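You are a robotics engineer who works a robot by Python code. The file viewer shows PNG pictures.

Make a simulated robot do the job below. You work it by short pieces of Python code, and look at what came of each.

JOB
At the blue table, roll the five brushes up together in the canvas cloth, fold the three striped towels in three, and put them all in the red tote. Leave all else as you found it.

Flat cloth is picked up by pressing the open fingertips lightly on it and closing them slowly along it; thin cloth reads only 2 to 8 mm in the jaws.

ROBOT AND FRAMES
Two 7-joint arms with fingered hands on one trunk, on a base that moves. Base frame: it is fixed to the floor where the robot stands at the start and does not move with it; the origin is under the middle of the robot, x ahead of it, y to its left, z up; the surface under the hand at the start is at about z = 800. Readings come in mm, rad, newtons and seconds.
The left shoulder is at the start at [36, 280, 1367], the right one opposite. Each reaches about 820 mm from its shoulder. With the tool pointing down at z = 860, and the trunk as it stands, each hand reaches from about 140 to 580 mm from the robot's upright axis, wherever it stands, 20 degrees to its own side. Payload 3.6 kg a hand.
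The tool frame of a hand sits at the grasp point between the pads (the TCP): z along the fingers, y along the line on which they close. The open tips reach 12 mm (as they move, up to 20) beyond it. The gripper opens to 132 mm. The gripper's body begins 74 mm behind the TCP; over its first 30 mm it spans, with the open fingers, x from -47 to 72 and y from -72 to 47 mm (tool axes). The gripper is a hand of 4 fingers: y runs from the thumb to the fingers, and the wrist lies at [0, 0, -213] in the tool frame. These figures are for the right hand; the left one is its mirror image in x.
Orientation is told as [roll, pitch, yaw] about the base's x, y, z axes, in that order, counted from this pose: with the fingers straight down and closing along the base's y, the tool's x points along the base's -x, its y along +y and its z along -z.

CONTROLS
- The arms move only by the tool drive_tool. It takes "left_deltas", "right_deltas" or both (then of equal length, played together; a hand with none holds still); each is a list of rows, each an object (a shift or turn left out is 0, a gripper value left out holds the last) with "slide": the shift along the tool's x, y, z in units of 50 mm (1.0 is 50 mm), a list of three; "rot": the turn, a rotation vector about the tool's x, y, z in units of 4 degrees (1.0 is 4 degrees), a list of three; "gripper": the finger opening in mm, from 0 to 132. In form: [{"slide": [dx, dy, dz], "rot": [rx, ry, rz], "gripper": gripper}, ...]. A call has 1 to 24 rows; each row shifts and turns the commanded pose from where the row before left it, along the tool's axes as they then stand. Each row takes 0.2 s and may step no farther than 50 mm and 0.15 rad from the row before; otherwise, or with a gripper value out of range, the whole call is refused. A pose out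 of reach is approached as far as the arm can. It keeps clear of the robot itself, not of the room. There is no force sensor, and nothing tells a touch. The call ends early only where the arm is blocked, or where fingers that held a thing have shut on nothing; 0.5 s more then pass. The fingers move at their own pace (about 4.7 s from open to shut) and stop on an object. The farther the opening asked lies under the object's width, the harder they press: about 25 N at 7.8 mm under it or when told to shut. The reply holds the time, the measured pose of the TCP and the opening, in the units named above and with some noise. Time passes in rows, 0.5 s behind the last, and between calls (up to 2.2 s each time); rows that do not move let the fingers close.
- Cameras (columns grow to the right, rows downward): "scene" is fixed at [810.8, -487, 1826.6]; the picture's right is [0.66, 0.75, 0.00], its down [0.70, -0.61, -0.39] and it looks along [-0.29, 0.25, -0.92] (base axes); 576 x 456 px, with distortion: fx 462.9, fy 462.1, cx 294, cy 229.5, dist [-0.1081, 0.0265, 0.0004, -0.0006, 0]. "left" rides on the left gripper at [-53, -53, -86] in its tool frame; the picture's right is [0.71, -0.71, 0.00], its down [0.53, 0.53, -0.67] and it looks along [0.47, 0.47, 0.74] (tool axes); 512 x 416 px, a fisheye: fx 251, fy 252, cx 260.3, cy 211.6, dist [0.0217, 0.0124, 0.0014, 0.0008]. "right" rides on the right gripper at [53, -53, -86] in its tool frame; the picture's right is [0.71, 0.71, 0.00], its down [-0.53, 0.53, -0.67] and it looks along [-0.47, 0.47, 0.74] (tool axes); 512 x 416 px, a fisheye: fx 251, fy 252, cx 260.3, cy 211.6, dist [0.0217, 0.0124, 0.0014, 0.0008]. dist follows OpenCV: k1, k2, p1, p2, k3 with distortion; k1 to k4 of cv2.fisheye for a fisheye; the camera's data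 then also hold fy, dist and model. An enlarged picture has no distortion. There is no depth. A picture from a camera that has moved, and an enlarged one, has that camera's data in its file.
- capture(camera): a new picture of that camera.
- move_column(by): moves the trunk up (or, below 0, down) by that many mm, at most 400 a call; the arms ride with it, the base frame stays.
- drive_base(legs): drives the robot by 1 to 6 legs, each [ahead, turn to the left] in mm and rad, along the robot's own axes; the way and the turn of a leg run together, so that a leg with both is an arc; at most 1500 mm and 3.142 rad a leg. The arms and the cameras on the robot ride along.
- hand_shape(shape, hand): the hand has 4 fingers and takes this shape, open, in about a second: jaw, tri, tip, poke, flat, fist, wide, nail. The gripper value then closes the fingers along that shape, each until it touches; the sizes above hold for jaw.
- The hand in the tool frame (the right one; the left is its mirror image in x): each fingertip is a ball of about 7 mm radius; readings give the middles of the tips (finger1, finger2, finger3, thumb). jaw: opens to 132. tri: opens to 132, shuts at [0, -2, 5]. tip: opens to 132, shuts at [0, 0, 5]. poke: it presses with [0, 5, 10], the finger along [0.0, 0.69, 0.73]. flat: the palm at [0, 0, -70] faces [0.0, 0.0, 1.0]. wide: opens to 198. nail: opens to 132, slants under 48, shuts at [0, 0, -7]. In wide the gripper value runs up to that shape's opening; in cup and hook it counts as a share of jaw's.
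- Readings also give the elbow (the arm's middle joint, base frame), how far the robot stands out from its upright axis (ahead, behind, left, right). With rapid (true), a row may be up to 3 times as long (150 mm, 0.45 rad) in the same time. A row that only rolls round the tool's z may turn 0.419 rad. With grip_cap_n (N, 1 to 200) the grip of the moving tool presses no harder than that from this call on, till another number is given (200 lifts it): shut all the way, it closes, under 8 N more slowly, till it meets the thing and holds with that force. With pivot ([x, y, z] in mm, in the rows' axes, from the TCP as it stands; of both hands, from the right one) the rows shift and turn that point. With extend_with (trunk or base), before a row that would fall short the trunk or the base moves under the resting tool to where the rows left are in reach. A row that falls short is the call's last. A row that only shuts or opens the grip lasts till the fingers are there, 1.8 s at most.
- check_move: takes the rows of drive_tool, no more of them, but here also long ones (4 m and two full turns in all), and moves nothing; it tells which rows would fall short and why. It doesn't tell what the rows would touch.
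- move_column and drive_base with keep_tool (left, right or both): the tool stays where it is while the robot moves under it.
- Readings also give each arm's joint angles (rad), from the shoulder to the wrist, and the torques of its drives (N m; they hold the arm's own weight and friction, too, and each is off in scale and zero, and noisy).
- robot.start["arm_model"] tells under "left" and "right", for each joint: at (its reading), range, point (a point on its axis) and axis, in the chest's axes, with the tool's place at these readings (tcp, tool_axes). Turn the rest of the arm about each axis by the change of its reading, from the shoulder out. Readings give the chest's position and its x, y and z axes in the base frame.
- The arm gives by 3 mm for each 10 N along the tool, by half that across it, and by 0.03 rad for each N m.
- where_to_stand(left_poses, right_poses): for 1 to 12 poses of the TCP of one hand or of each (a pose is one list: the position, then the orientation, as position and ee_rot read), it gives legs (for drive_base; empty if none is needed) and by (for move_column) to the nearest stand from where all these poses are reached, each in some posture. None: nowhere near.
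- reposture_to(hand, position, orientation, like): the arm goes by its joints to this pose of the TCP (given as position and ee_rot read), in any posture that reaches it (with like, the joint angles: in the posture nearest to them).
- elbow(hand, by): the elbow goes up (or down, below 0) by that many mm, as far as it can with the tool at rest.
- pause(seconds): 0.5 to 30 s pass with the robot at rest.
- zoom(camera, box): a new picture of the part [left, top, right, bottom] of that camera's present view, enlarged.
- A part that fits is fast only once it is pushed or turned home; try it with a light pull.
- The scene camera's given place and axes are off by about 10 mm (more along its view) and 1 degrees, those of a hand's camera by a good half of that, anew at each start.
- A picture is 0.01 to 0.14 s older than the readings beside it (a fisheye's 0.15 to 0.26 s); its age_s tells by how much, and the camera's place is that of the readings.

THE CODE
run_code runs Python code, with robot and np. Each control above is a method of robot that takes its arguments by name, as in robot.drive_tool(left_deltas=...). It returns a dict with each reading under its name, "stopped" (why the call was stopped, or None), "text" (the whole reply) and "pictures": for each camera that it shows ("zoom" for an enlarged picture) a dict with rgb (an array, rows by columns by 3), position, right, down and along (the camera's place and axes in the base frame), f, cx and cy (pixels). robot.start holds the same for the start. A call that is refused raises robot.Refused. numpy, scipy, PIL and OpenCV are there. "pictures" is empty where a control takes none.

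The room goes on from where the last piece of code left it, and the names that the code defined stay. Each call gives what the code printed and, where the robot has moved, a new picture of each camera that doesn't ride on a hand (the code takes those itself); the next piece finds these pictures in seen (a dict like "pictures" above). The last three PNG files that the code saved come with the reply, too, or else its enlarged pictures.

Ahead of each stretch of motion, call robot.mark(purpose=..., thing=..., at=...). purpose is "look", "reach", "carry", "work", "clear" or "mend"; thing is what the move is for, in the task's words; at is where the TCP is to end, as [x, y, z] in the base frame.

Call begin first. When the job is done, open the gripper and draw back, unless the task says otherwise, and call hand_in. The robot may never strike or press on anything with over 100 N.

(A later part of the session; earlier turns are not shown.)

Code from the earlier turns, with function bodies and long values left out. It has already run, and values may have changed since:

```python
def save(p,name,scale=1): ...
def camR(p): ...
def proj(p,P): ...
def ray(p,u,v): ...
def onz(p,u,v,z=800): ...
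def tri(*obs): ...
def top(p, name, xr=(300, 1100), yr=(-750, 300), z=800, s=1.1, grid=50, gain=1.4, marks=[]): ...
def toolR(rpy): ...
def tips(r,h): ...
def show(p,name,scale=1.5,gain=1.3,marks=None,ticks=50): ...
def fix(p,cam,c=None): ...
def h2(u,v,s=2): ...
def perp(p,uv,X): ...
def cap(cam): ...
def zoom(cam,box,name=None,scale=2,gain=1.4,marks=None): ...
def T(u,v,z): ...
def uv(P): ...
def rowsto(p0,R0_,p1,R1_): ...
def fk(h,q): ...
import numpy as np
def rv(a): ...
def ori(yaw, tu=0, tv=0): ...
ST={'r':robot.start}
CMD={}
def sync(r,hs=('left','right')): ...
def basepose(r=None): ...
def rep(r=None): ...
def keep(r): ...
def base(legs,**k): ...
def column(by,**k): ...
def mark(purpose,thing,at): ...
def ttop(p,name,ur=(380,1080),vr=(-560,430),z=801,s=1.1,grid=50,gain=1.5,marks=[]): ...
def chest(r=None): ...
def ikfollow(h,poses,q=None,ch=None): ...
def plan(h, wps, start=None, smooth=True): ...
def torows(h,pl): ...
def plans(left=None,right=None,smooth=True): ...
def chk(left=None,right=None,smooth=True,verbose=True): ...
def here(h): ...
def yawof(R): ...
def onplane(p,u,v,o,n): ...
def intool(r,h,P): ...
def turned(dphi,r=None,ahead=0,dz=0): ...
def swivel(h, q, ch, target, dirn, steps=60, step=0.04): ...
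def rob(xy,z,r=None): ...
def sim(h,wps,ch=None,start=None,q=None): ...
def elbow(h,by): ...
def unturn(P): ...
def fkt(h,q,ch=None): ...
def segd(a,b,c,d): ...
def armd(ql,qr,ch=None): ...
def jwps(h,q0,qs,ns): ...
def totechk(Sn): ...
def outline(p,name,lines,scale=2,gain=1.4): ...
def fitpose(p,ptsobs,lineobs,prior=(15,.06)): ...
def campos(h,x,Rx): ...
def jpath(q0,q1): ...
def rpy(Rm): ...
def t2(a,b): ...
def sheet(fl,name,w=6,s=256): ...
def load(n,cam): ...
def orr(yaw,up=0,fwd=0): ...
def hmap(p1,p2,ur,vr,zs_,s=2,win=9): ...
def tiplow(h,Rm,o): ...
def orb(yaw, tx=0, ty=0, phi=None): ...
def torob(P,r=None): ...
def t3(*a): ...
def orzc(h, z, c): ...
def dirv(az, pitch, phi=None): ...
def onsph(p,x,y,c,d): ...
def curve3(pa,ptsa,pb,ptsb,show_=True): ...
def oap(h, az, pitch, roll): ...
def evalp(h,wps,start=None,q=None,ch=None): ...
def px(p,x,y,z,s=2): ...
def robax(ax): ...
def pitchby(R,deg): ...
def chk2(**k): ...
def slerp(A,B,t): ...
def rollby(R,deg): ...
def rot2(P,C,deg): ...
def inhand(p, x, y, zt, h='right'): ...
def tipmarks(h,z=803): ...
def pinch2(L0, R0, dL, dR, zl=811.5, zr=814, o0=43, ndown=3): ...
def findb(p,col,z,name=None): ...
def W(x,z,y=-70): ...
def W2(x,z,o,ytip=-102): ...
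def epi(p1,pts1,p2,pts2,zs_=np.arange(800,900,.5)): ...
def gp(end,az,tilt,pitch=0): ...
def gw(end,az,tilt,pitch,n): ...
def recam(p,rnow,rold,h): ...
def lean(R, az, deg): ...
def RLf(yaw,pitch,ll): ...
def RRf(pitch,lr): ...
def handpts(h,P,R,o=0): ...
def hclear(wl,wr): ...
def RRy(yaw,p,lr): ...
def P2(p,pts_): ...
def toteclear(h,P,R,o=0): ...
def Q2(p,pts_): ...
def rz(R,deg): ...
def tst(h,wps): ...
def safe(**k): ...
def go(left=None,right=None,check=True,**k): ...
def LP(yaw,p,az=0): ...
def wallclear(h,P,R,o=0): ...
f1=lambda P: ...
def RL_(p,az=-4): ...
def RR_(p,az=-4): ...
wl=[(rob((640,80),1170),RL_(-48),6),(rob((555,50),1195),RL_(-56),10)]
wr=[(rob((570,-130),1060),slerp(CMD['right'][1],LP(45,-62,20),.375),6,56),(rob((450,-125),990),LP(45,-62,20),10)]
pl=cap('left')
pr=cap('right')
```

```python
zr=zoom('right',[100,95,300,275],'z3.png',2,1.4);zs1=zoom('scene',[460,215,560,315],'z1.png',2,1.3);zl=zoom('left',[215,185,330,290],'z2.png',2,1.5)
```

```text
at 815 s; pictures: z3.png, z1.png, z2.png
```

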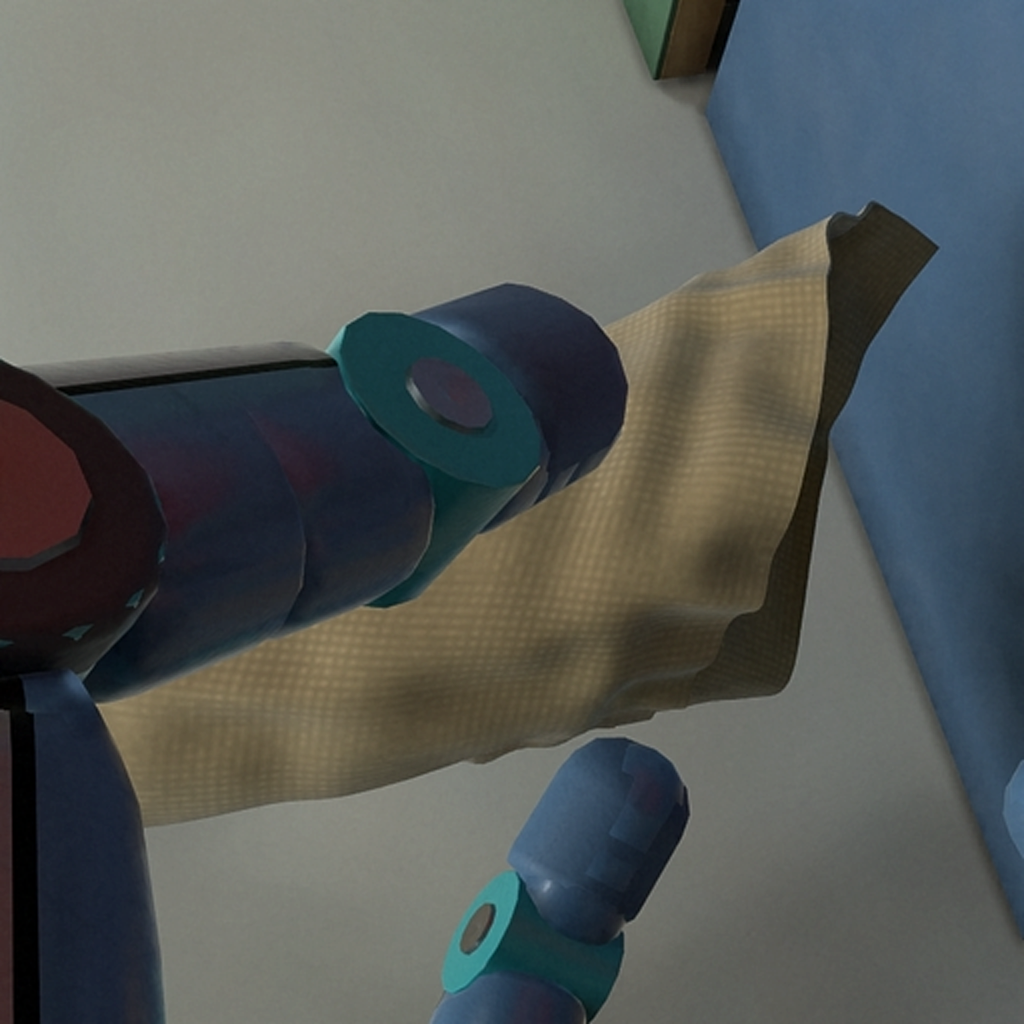

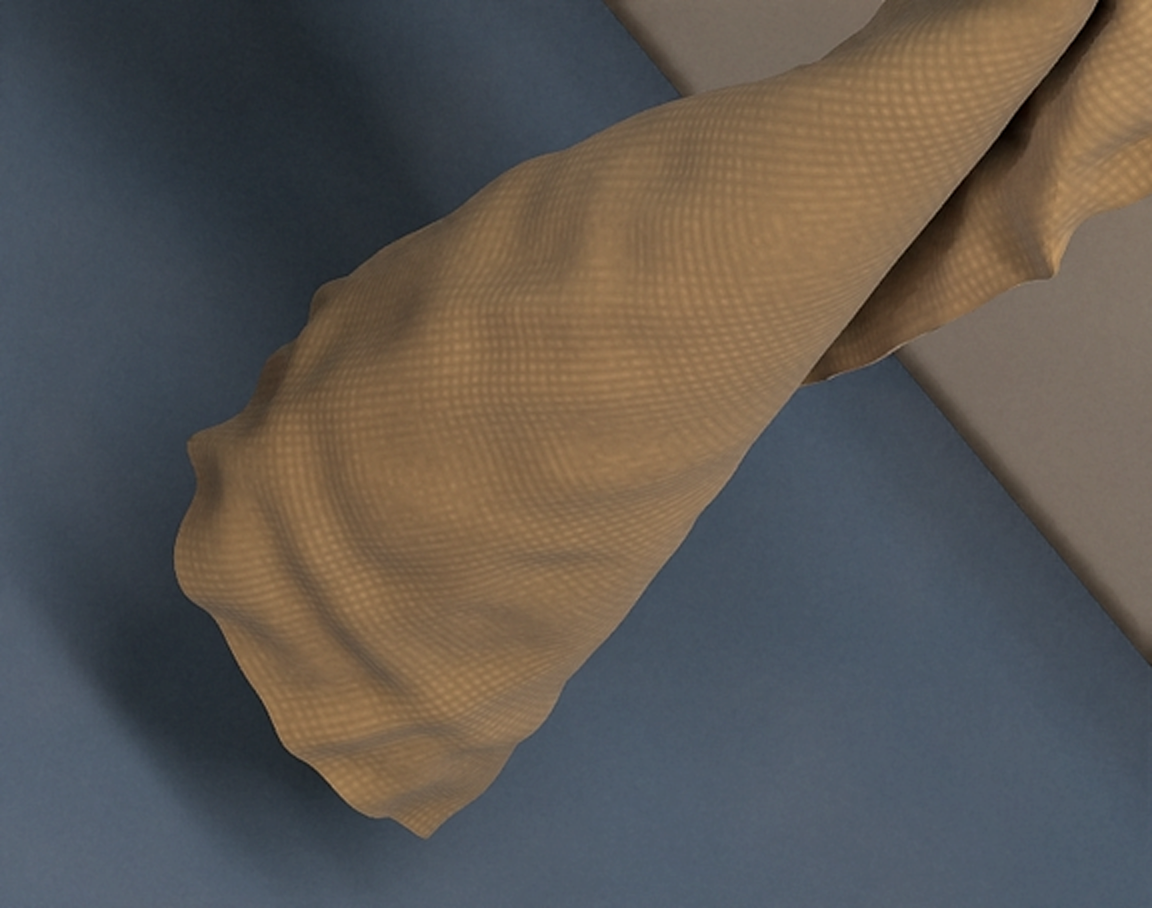

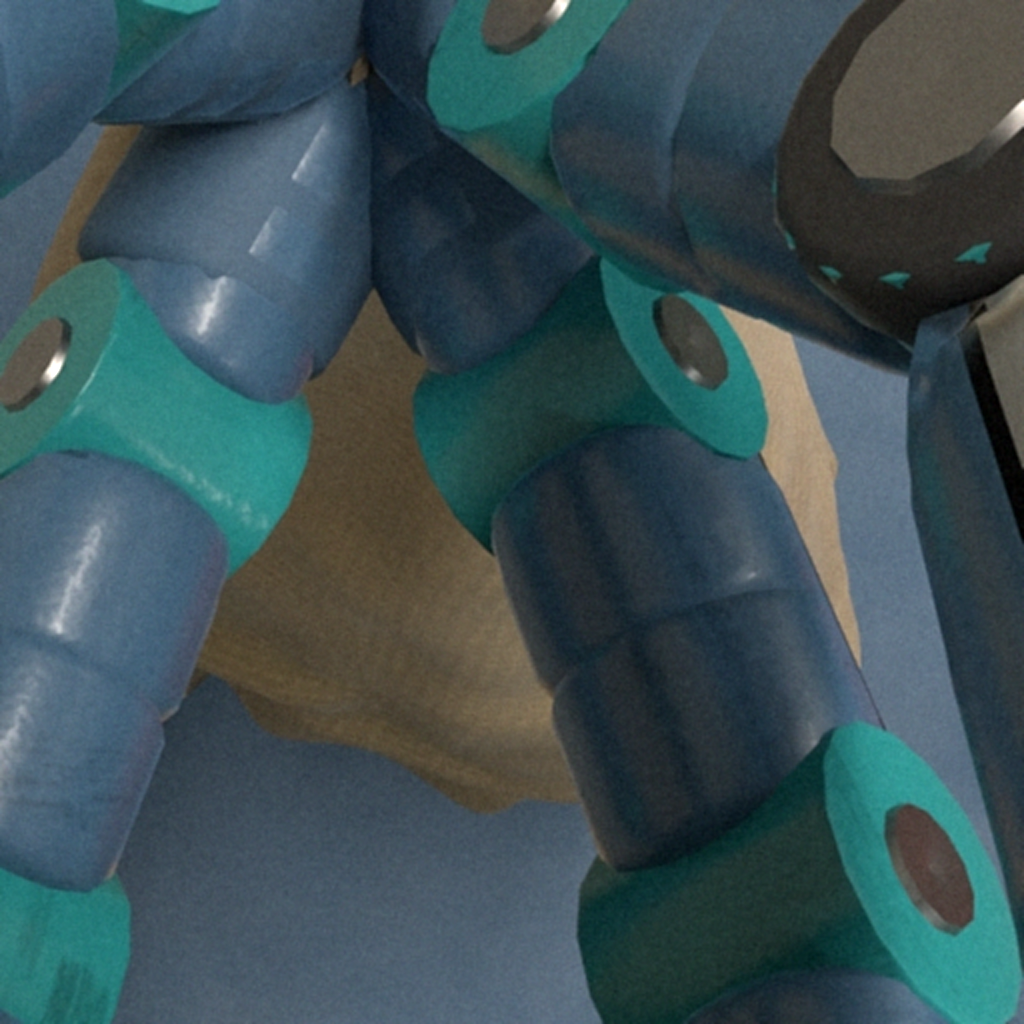

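```python
print('A');t3((zr,937,247),(pl,620,470))
print('lower edge (right cam vs scene)');_=epi(zr,[(830,222),(828,300),(822,400),(790,520),(760,607),(730,620),(705,672),(650,714),(600,728),(520,750),(475,762),(330,797),(150,825)],zs1,[(428,838),(360,812),(285,745),(215,615),(178,575),(195,480),(188,443),(240,415),(275,355),(305,325),(320,287),(400,240),(530,160),(680,100),(820,62)],np.arange(800,1200,1.))
print('left cam near boundary vs right cam');_=epi(zl,[(190,692),(205,673),(240,700),(290,740),(380,755),(490,812),(575,800),(858,650),(835,465)],zr,[(830,222),(828,300),(822,400),(790,520),(760,607),(730,620),(705,672),(650,714),(600,728),(520,750),(475,762),(330,797),(150,825)],np.arange(800,1200,1.))
```

```text
A
uv [868. 146. 880.] rob [582. -39. 880.] [0.1, 0.1]
lower edge (right cam vs scene)
[602. -35. 899.] 0.8
[576. -37. 913.] 2.9
[553. -31. 925.] 2.8
[530. -24. 943.] 3.5
[520.  -9. 953.] 4.5
[522.  -5. 959.] 0.9
[523.  18. 963.] 2.7
[520.  24. 978.] 3.6
[583. 157. 970.] 4.7
[ 520.   17. 1009.] 0.9
[ 566.  112. 1016.] 0.7
[ 553.   77. 1054.] 0.9
[ 514.  -16. 1072.] 1.2
left cam near boundary vs right cam
[544.  80. 967.] 6.4
[546.  76. 983.] 0.2
[542.  72. 968.] 1.4
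[536.  65. 970.] 11.7
[532.  52. 973.] 2.6
[523.  36. 976.] 11.0
[524.  23. 967.] 0.2
[545. -30. 932.] 1.9
[580. -35. 911.] 0.8
at 815 s; pictures: none, as the robot has not moved
```

```python
R0=CMD['left'][1]
for phi,roll,pos in ((-110,-20,(470,-10,1200)),(-100,-35,(480,-10,1200)),(-90,-50,(490,-10,1200)),(-120,-20,(450,-30,1200))):
    R_=rz(pitchby(orb(405+roll),-50),phi)
    w=[(rob((530,20),1198),slerp(R0,R_,.5),9),(rob(pos[:2],pos[2]),R_,9)]
    print(phi,roll);tst('left',w);print(wallclear('left',*w[1][:2]))
for yaw,az,pos in ((45,95,(495,-20)),(135,95,(495,-20)),(-45,95,(495,-20)),(45,80,(495,-20))):
    R_=LP(yaw,-72,az);w=[(rob((pos[0]+5,pos[1]-65),1005),R_,17),(rob(pos,990),R_,4)]
    print(yaw,az);tst('right',w);print(toteclear('right',*w[0][:2],56))
```

```text
-110 -20
left q [ 1.06  0.14 -0.16  1.36  1.39 -1.87  1.14] elbow vmax 337 zmin 1077 rob [ 324.  259. 1165.] err 0.0 ['every row is in reach']
(64, 370)
-100 -35
left q [ 1.03  0.22 -0.25  1.47  1.39 -1.72  1.04] elbow vmax 356 zmin 1074 rob [ 322.  283. 1160.] err 0.0 ['every row is in reach']
(64, 367)
-90 -50
left q [ 1.01  0.31 -0.34  1.57  1.36 -1.57  0.96] elbow vmax 377 zmin 1072 rob [ 320.  308. 1161.] err 0.0 ['every row is in reach']
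(68, 367)
-120 -20
left q [ 1.12  0.1  -0.2   1.27  1.44 -1.92  1.03] elbow vmax 336 zmin 1076 rob [ 328.  240. 1177.] err 0.0 ['every row is in reach']
(92, 370)
45 95
right q [ 1.52  0.43 -2.35  1.13 -2.21 -0.99  1.43] elbow vmax -194 zmin 1278 rob [ 351. -314. 1278.] err 0.0 ['every row is in reach']
89
135 95
right q [ 1.57  0.36 -2.51  1.13 -2.03 -1.07 -0.2 ] elbow vmax -173 zmin 1287 rob [ 354. -293. 1287.] err 0.0 ['every row is in reach']
89
-45 95
right q [ 1.11  0.59 -1.51  1.14 -0.15  0.8   0.43] elbow vmax -266 zmin 1191 rob [ 315. -384. 1191.] err 0.0 ['every row is in reach']
49
45 80
right q [ 1.51  0.56 -2.24  1.42 -1.9  -0.71  1.11] elbow vmax -229 zmin 1288 rob [ 346. -350. 1288.] err 0.0 ['every row is in reach']
93
at 815 s; pictures: scene
```

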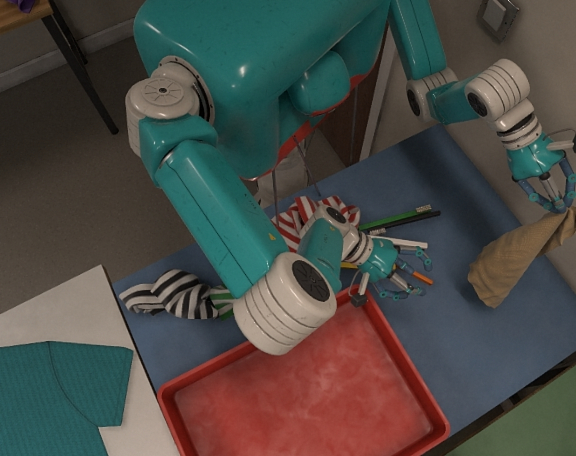

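```python
for phi,roll,p,pos in ((-120,-10,-48,(450,-80,1205)),(-115,-15,-45,(440,-90,1205)),(-120,-15,-40,(430,-80,1205)),(-125,-10,-40,(430,-100,1205))):
    R_=rz(pitchby(orb(405+roll),p),phi)
    w=[(rob((510,-40),1200),slerp(R0,R_,.45),8),(rob(pos[:2],pos[2]),R_,10)]
    print(phi,roll,p,pos);tst('left',w)
    wr=[(rob((460,-170),1005),slerp(CMD['right'][1],LP(45,-72,90),.45),8),(rob((465,-180),1010),LP(45,-72,90),10)]
    a=plan('left',w);b=plan('right',wr);print(min(hclear([(uv(x[0]),x[1]) for x in a],[(uv(x[0]),x[1]) for x in b])),min(toteclear('right',uv(x[0]),x[1],56) for x in b))
tst('right',wr)
```

```text
-120 -10 -48 (450, -80, 1205)
left q [ 1.2  -0.02 -0.18  1.16  1.32 -1.9   1.19] elbow vmax 285 zmin 1083 rob [ 327.  197. 1195.] err 0.0 ['every row is in reach']
164 63
-115 -15 -45 (440, -90, 1205)
left q [ 1.17 -0.03 -0.23  1.28  1.27 -1.87  1.24] elbow vmax 284 zmin 1083 rob [ 323.  197. 1186.] err 0.0 ['every row is in reach']
159 63
-120 -15 -40 (430, -80, 1205)
left q [ 1.2  -0.02 -0.25  1.28  1.27 -1.96  1.21] elbow vmax 285 zmin 1085 rob [ 326.  195. 1195.] err 0.0 ['every row is in reach']
163 63
-125 -10 -40 (430, -100, 1205)
left q [ 1.27 -0.07 -0.23  1.13  1.25 -1.96  1.18] elbow vmax 279 zmin 1085 rob [ 326.  174. 1213.] err 0.0 ['every row is in reach']
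152 63
right q [ 1.57  0.8  -2.51  1.42 -2.24 -1.11  1.26] elbow vmax -266 zmin 1313 rob [ 323. -419. 1325.] err 0.0 ['every row is in reach']
at 815 s; pictures: scene
```

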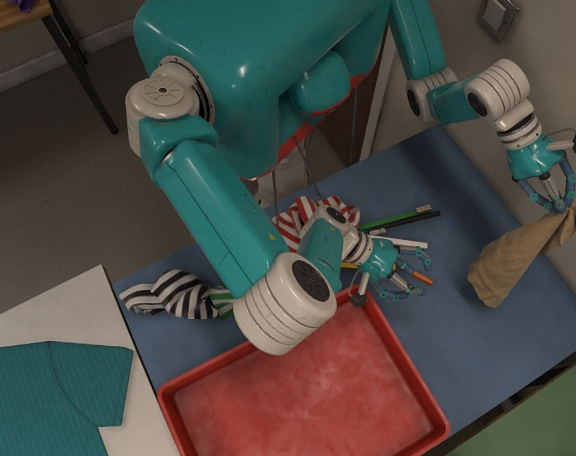

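```python
R_=rz(pitchby(orb(393),-48),-120)
wl=[(rob((515,-25),1200),slerp(R0,R_,.45),8),(rob((460,-62),1205),R_,10)]
RRg=LP(45,-72,92)
wr=[(rob((462,-185),1005),slerp(CMD['right'][1],RRg,.45),8),(rob((485,-195),1005),RRg,10)]
tst('left',wl)
go(left=wl,right=wr)
keep(robot.pause(seconds=1.0))
ps=cap('scene');pl=cap('left');pr=cap('right');zs1=zoom('scene',[380,190,530,340],'z1.png',2,1.2);show(pl,'l.png',2,1.3);show(pr,'r.png',2,1.1)
```

```text
left q [ 1.2   0.02 -0.18  1.14  1.34 -1.92  1.13] elbow vmax 298 zmin 1082 rob [ 331.  209. 1198.] err 0.0 ['every row is in reach']
t 819.3 stopped None base [312.2 -30.1  21.5] chest [ 317.  -33. 1290.] out [600.0, 250.0, 350.0, 500.0]
  left [ 763.2   79.7 1204.9] err [ 0.1 -0.7 -0.1] 0.007 open 0.0 elbow [ 542.  313. 1213.] q [ 1.23  0.13 -0.36  1.14  1.54 -1.79  1.14]
  right [ 834.3  -33.1 1004.2] err [-0.7  1.  -0.8] 0.007 open 56.9 elbow [ 764. -318. 1298.] q [ 1.45  0.83 -2.33  1.25 -2.47 -1.14  1.44]
at 821 s; pictures: scene, z1.png, l.png, r.png
```

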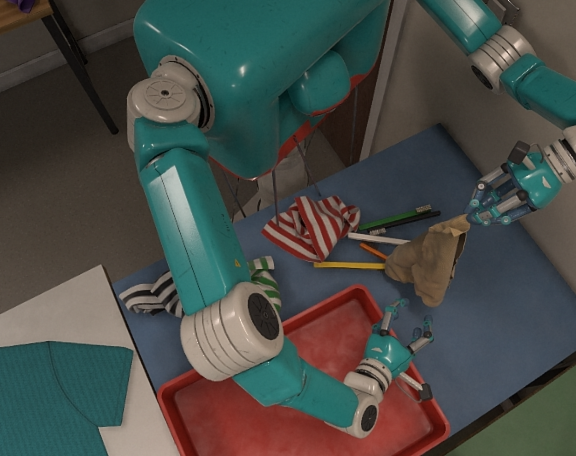

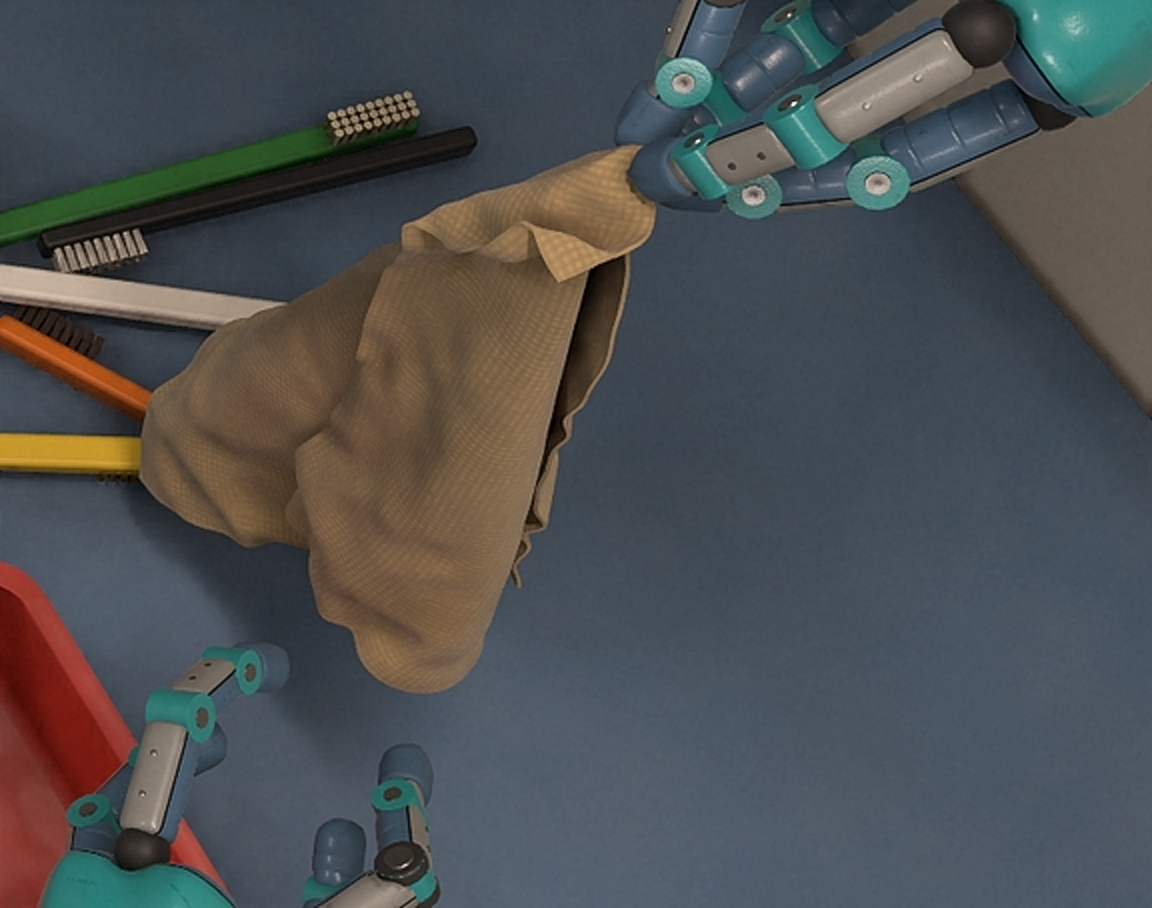

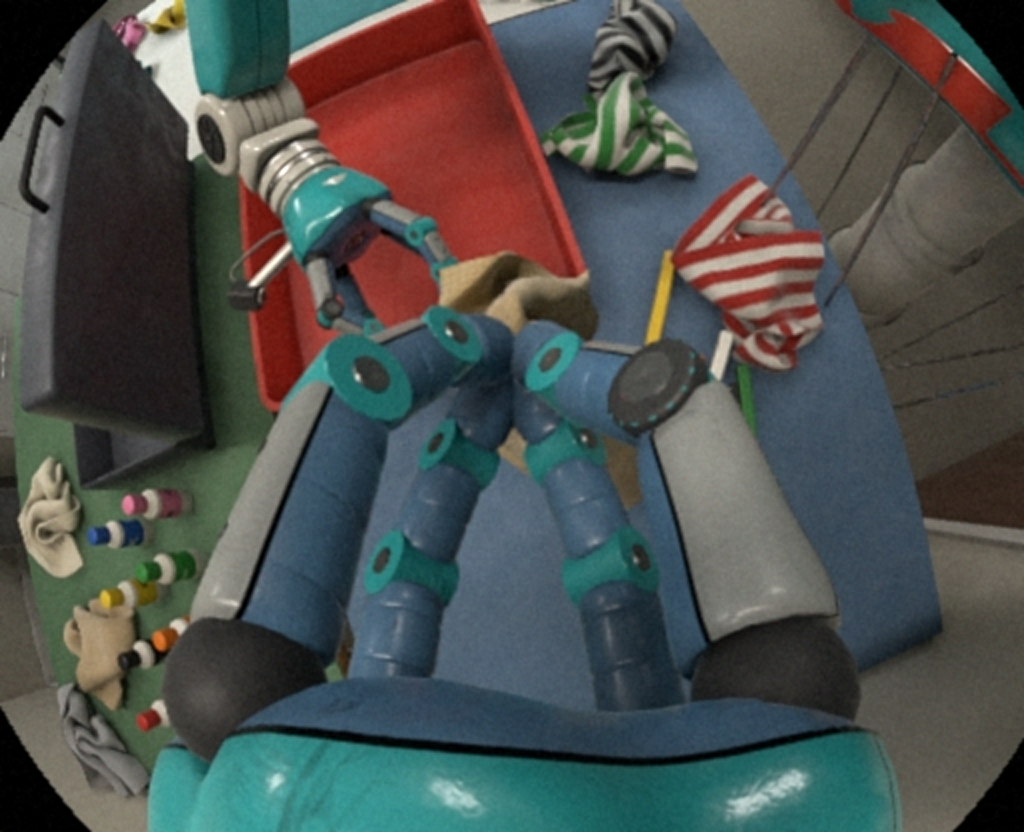

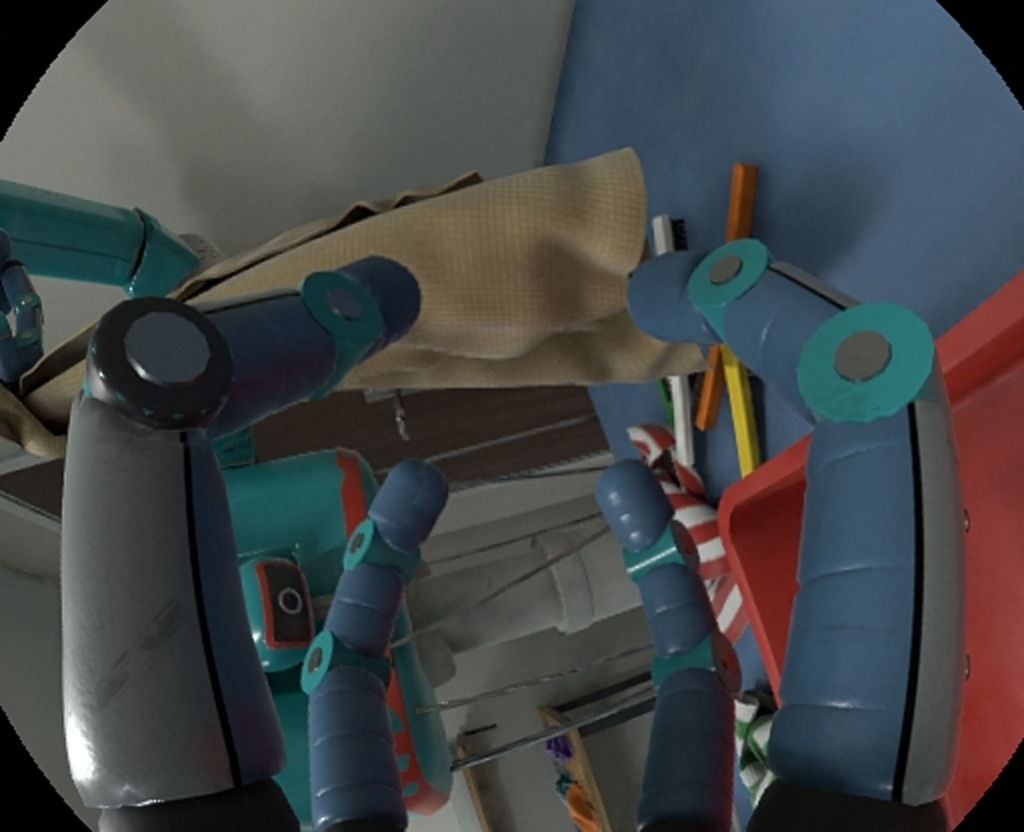

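```python
zr=zoom('right',[140,50,340,190],'z3.png',2,1.4);zs1=zoom('scene',[425,240,485,310],'z1.png',2,1.4);zl=zoom('left',[215,180,335,280],'z2.png',2,1.4)
```

```text
at 821 s; pictures: z3.png, z1.png, z2.png
```

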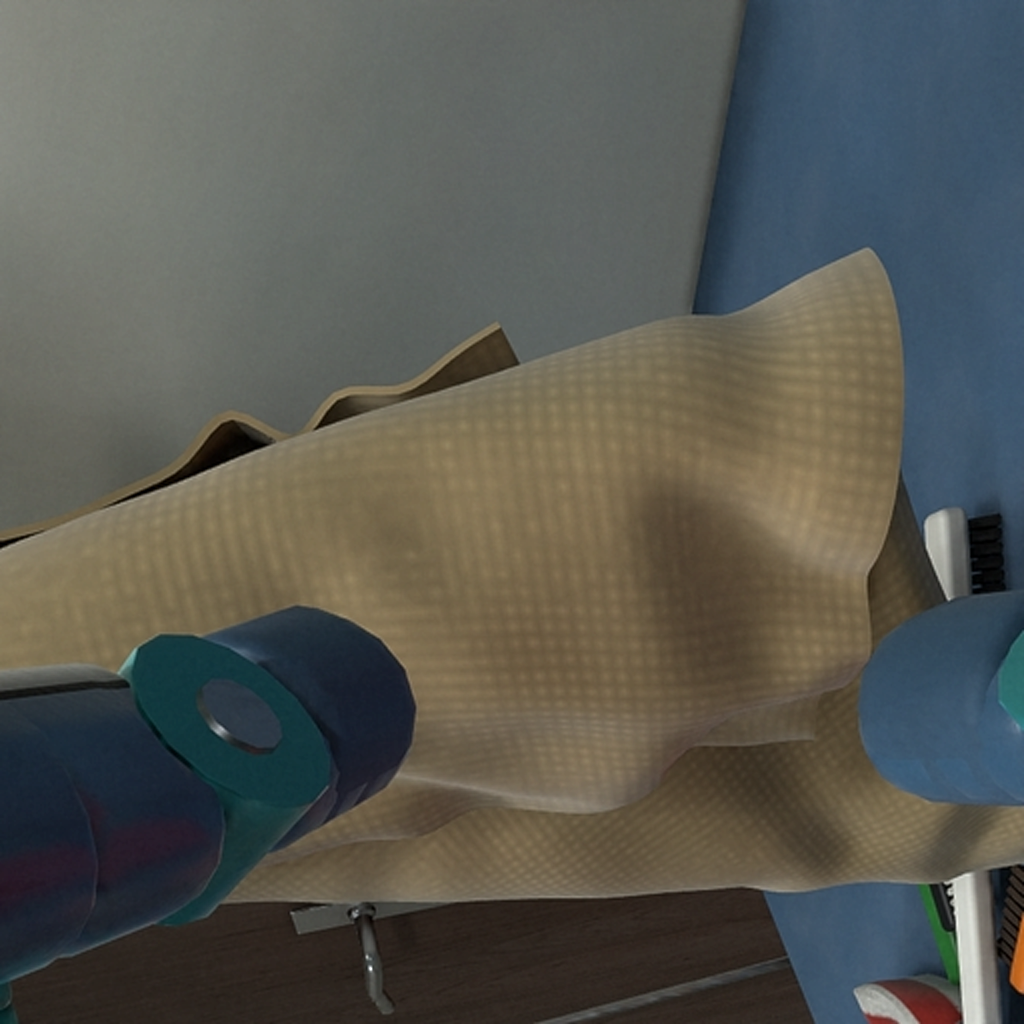

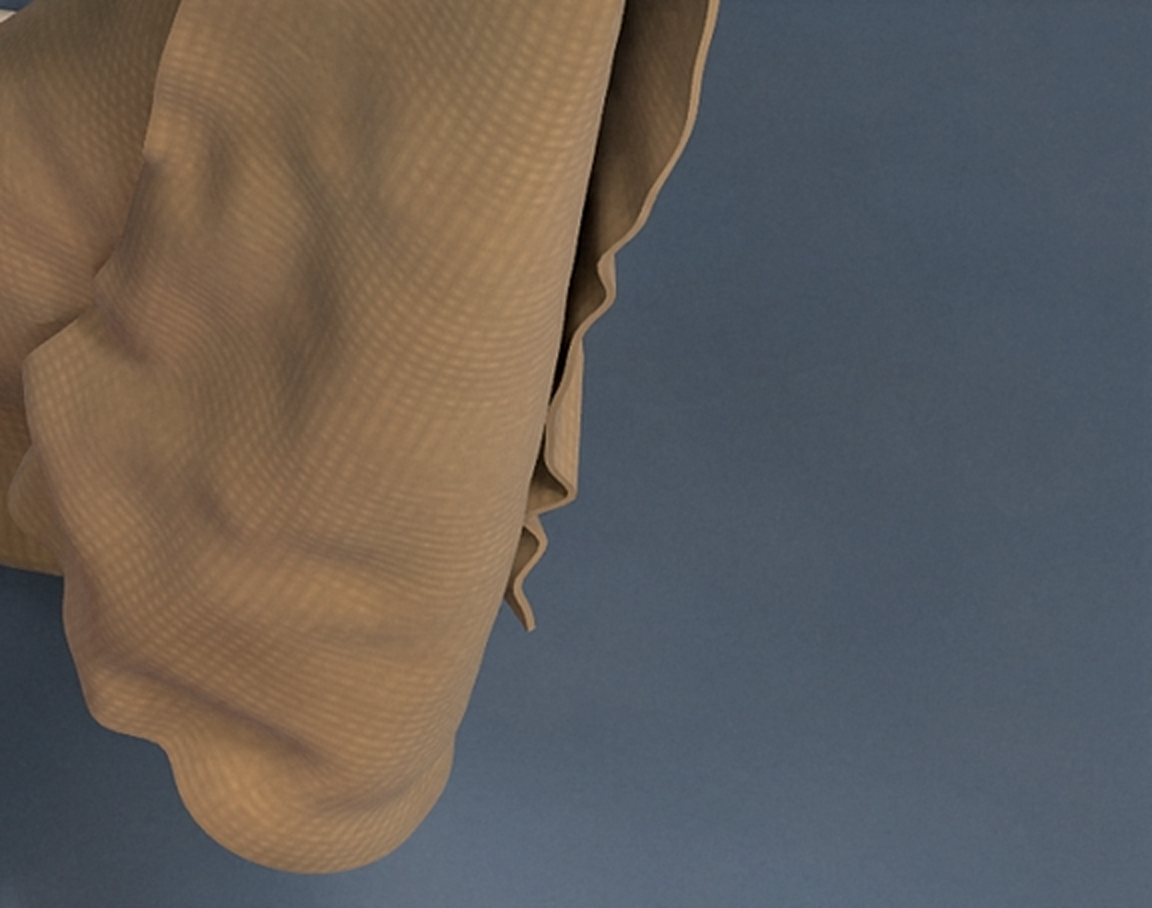

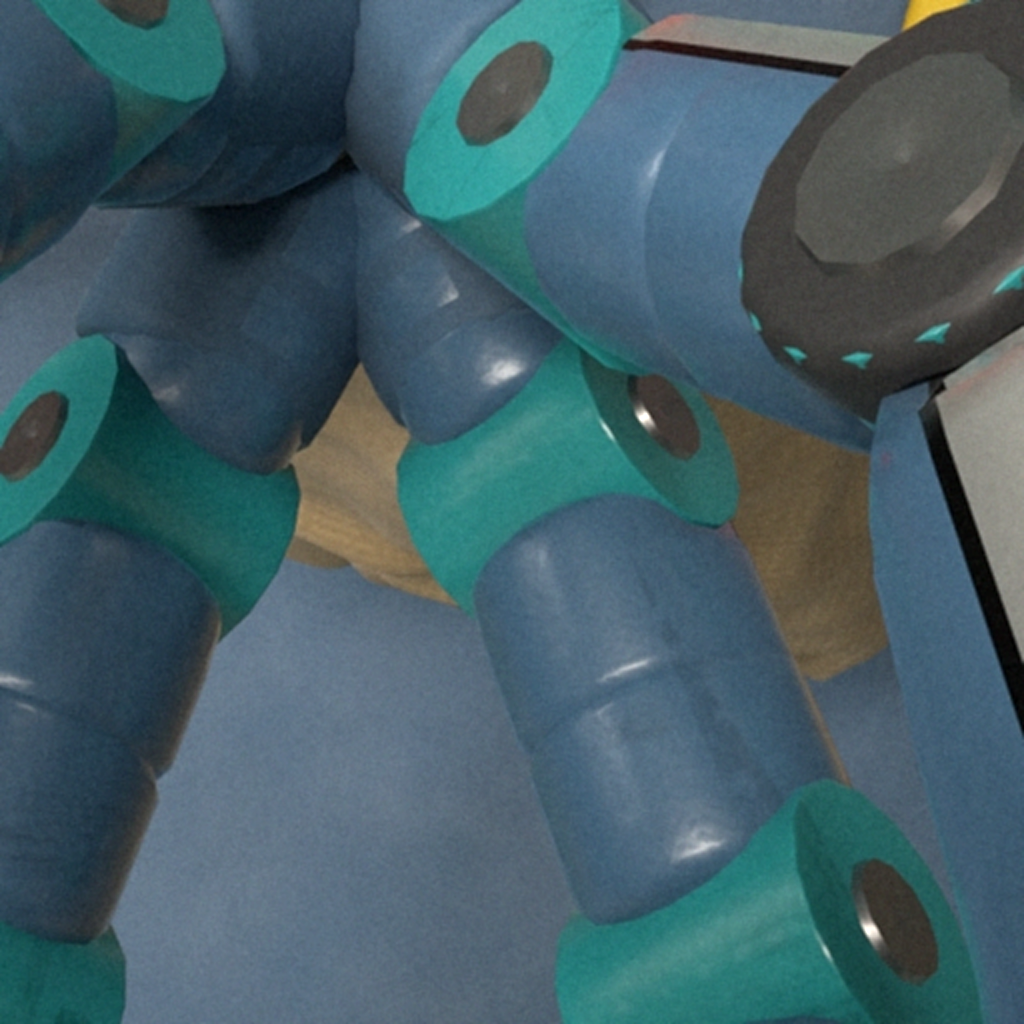

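```python
print('C');Cc=t3((zs1,532,630),(zr,497,325));t3((zs1,516,585),(zr,405,387));t3((zs1,545,540),(zr,345,390));t3((zs1,572,495),(zr,232,412))
print('fold silhouette');_=epi(zr,[(868,250),(700,315),(520,362),(400,402),(280,440),(100,510)],zs1,[(330,873),(420,830),(452,740),(490,630),(520,520),(548,400),(575,260),(620,0)],np.arange(880,1150,.5))
print('B?');t3((zs1,10,500),(zr,812,738))
```

```text
C
uv [826.  72. 992.] rob [516. -93. 992.] [0.2, 0.2]
uv [ 821.   68. 1006.] rob [ 509.  -95. 1006.] [0.4, 0.4]
uv [ 818.   72. 1013.] rob [ 508.  -90. 1013.] [0.3, 0.3]
uv [ 816.   72. 1029.] rob [ 506.  -89. 1029.] [0.3, 0.3]
fold silhouette
[517. -66. 920.] 3.8
[517. -99. 964.] 0.2
[512. -96. 990.] 6.7
[ 510. -102. 1008.] 6.7
[ 509. -111. 1024.] 7.6
[ 505. -118. 1046.] 1.0
B?
uv [765.  36. 938.] rob [ 446. -104.  938.] [1.2, 1.2]
at 821 s; pictures: none, as the robot has not moved
```

```python
zr=zoom('right',[0,90,190,240],'z3.png',2,1.4);zs1=zoom('scene',[430,205,500,290],'z1.png',2,1.4)
```

```text
at 821 s; pictures: z3.png, z1.png
```

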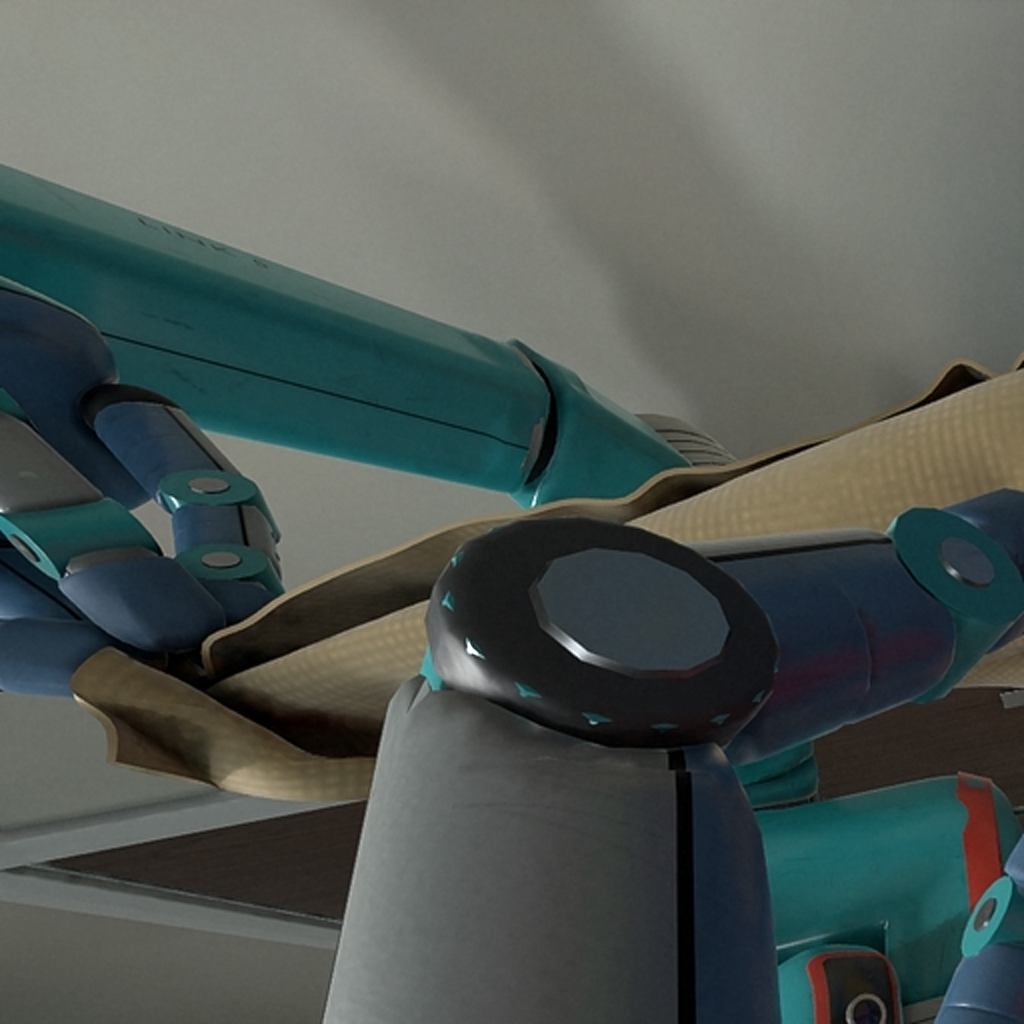

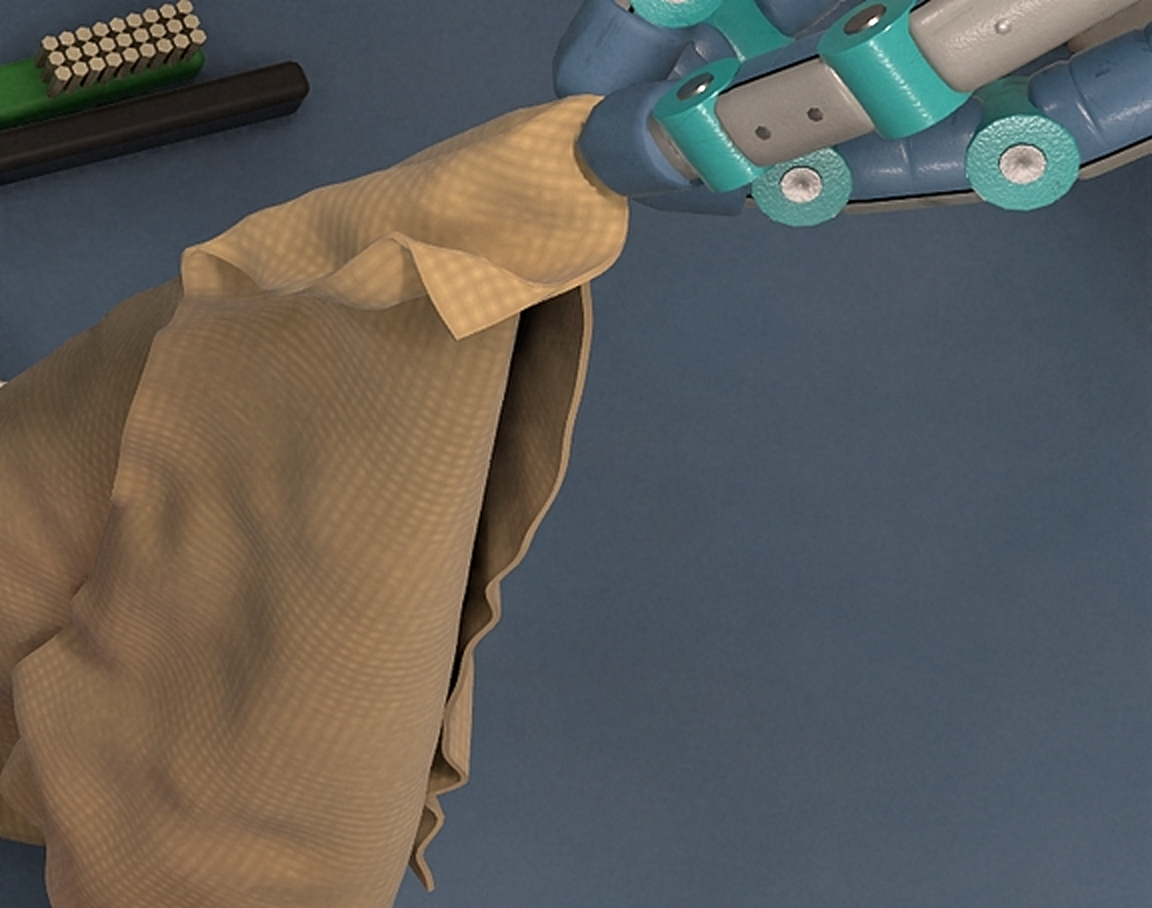

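```python
print('edge');E_=epi(zr,[(212,642),(275,598),(350,565),(450,528),(560,503),(625,500),(665,473),(740,465),(820,440),(910,405),(965,360)],zs1,[(575,230),(585,290),(590,330),(578,400),(560,480),(520,560),(490,590),(497,620),(470,650),(448,700),(445,745),(466,780)],np.arange(1000,1215,.5))
print('fold');F_=epi(zr,[(215,680),(320,640),(420,603),(635,522),(750,478),(900,412)],zs1,[(535,240),(520,315),(500,410),(480,510),(460,620),(445,700),(425,790)],np.arange(1000,1215,.5))
print('D');t3((zr,110,765),(zs1,460,338))
```

```text
edge
[ 464.  -84. 1186.] 0.1
[ 494. -133. 1129.] 0.3
[ 478.  -88. 1152.] 0.4
[ 498. -125. 1109.] 1.0
[ 476.  -63. 1124.] 0.2
[ 486.  -90. 1100.] 0.6
[ 487.  -82. 1094.] 0.5
[ 490.  -91. 1077.] 0.6
[ 491.  -84. 1062.] 1.0
[ 471.   -6. 1048.] 2.4
[ 483.   -4. 1029.] 20.8
fold
[ 462.  -96. 1180.] 0.3
[ 468.  -98. 1158.] 0.1
[ 472.  -95. 1141.] 0.2
[ 481.  -92. 1100.] 0.3
[ 487.  -90. 1076.] 0.5
[ 500.  -98. 1043.] 6.1
D
uv [ 776.   35. 1194.] rob [ 455. -109. 1194.] [0.1, 0.1]
at 821 s; pictures: none, as the robot has not moved
```

```python
def RB(p):   # robot-frame vector -> base vector
    return T(*rob(p[:2],p[2]))-T(*rob((0,0),0))
def toward(R,o,ids,target):
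    tp={0:(1,0),1:(0,1),2:(-1,0),3:(0,-1)};r_=7+o/2
    m=np.mean([[tp[i][0]*r_,tp[i][1]*r_,5] for i in ids],axis=0)
    return uv(T(*rob(target[:2],target[2]))-R@m)
RRg=LP(56,-80,102)
for i,d in enumerate(((1,0),(0,1),(-1,0),(0,-1))): print(i,np.round(torob(T(*rob((0,0),0))+RRg@np.array([22*d[0],22*d[1],5.])),1))
wr=[(toward(RRg,30,(1,2),(478,-150,1100)),RRg,5,30),(toward(RRg,30,(1,2),(477,-116,1138)),RRg,3)]
print(wr[-1][0],hclear([(here('left'),CMD['left'][1])]*2,wr));tst('right',wr)
```

```text
0 [ 17.3   6.5 -13. ]
1 [-12.4  -0.8 -18.8]
2 [-19.3   3.1  11.2]
3 [10.4 10.5 17.1]
[ 813.787   41.178 1141.791] [97, 49]
right q [ 1.66  0.81 -2.23  1.29 -2.5  -1.25  1.45] elbow vmax -289 zmin 1307 rob [ 325. -406. 1358.] err 0.0 ['every row is in reach']
at 821 s; pictures: scene
```

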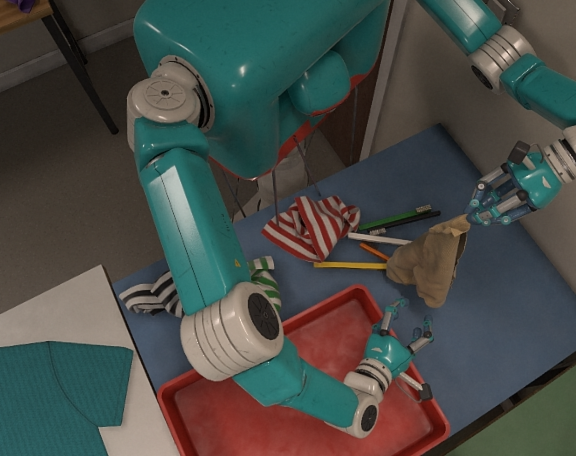

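```python
go(right=wr)
zs1=zoom('scene',[430,205,500,290],'z1.png',2,1.4);pr=cap('right');show(pr,'r.png',2,1.2)
```

```text
t 823.3 stopped None base [312.2 -30.1  21.5] chest [ 317.  -33. 1290.] out [620.0, 250.0, 350.0, 480.0]
  left [ 763.3   79.8 1205. ] err [ 0.2 -0.7  0. ] 0.005 open 0.0 elbow [ 542.  313. 1212.] q [ 1.23  0.13 -0.36  1.15  1.54 -1.79  1.15]
  right [ 814.1   42.4 1141.6] err [ 0.3  1.2 -0.2] 0.009 open 30.4 elbow [ 763. -289. 1360.] q [ 1.67  0.81 -2.23  1.3  -2.5  -1.24  1.46]
at 824 s; pictures: scene, z1.png, r.png
```

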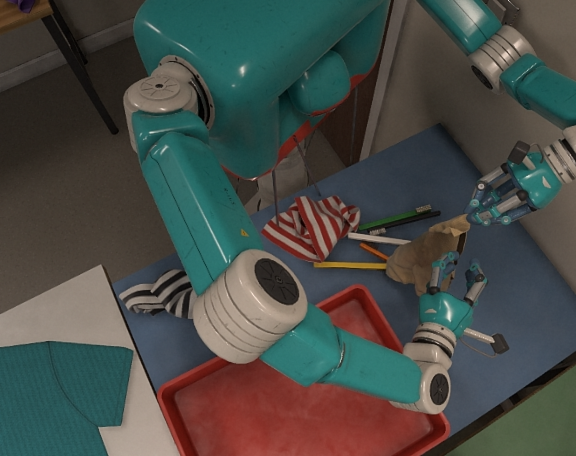

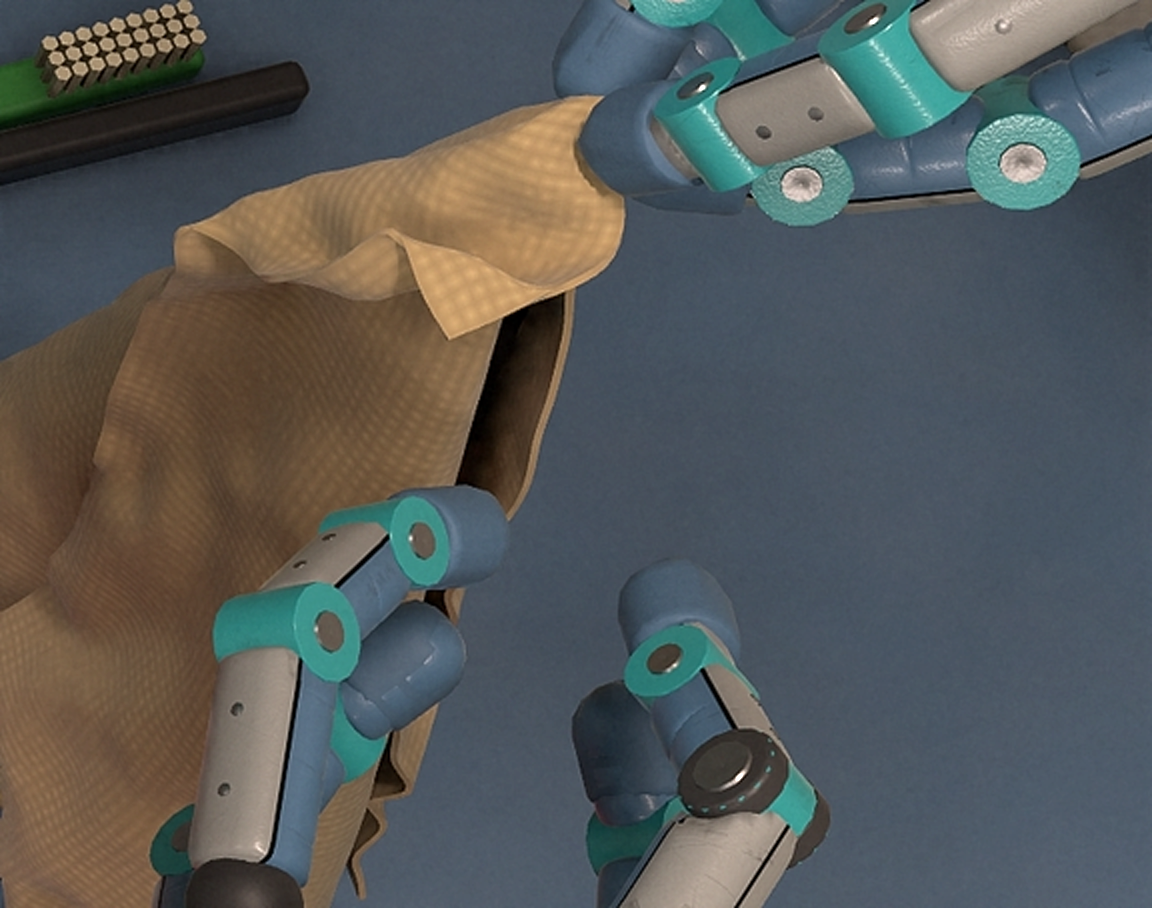

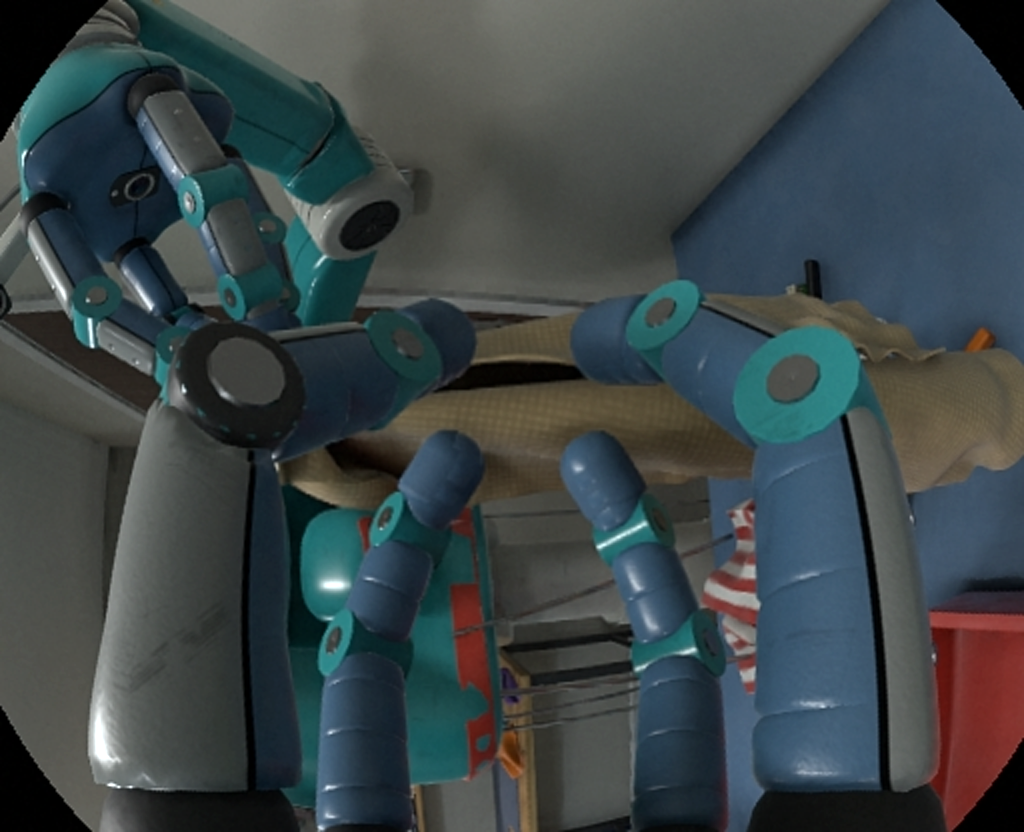

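```python
print('edge');E_=epi(pr,[(480,363),(520,360),(570,366)],zs1,[(572,290),(565,340),(545,400),(530,470),(510,520),(470,580),(452,620),(420,740)],np.arange(1050,1215,.25))
for t in tips(ST['r'],'right'): print(np.round(torob(t),1),np.round((proj(zs1,t)+.5)*2-.5))
print('left pinch',np.round(np.mean([torob(t) for t in tips(ST['r'],'left')],0)),np.round((proj(zs1,np.mean(tips(ST['r'],'left'),0))+.5)*2-.5))
```

```text
edge
[ 472.  -80. 1144.] 1.2
[ 475.  -81. 1133.] 0.5
[ 479.  -86. 1122.] 0.4
[ 510.6 -109.2 1128.5] [629. 712.]
[ 481.  -116.4 1123. ] [429. 640.]
[ 473.9 -113.2 1152.8] [462. 534.]
[ 503.9 -106.2 1158.4] [672. 609.]
left pinch [ 457.  -68. 1202.] [638. 126.]
at 824 s; pictures: none, as the robot has not moved
```

```python
go(right=[(toward(RRg,30,(1,2),(468,-100,1138)),RRg,2),(toward(RRg,30,(1,2),(463,-90,1138)),RRg,2)])
zs1=zoom('scene',[430,205,500,290],'z1.png',2,1.4);pr=cap('right');show(pr,'r.png',2,1.2)
```

```text
t 825.3 stopped None base [312.2 -30.1  21.5] chest [ 318.  -33. 1290.] out [600.0, 250.0, 350.0, 470.0]
  left [ 763.4   79.7 1205. ] err [ 0.4 -0.8  0. ] 0.005 open 0.0 elbow [ 542.  313. 1212.] q [ 1.23  0.13 -0.36  1.15  1.54 -1.79  1.15]
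  right [ 791.7   61.7 1141.5] err [ 0.5  1.4 -0.3] 0.009 open 30.4 elbow [ 762. -285. 1365.] q [ 1.69  0.8  -2.21  1.39 -2.47 -1.16  1.43]
at 826 s; pictures: scene, z1.png, r.png
```

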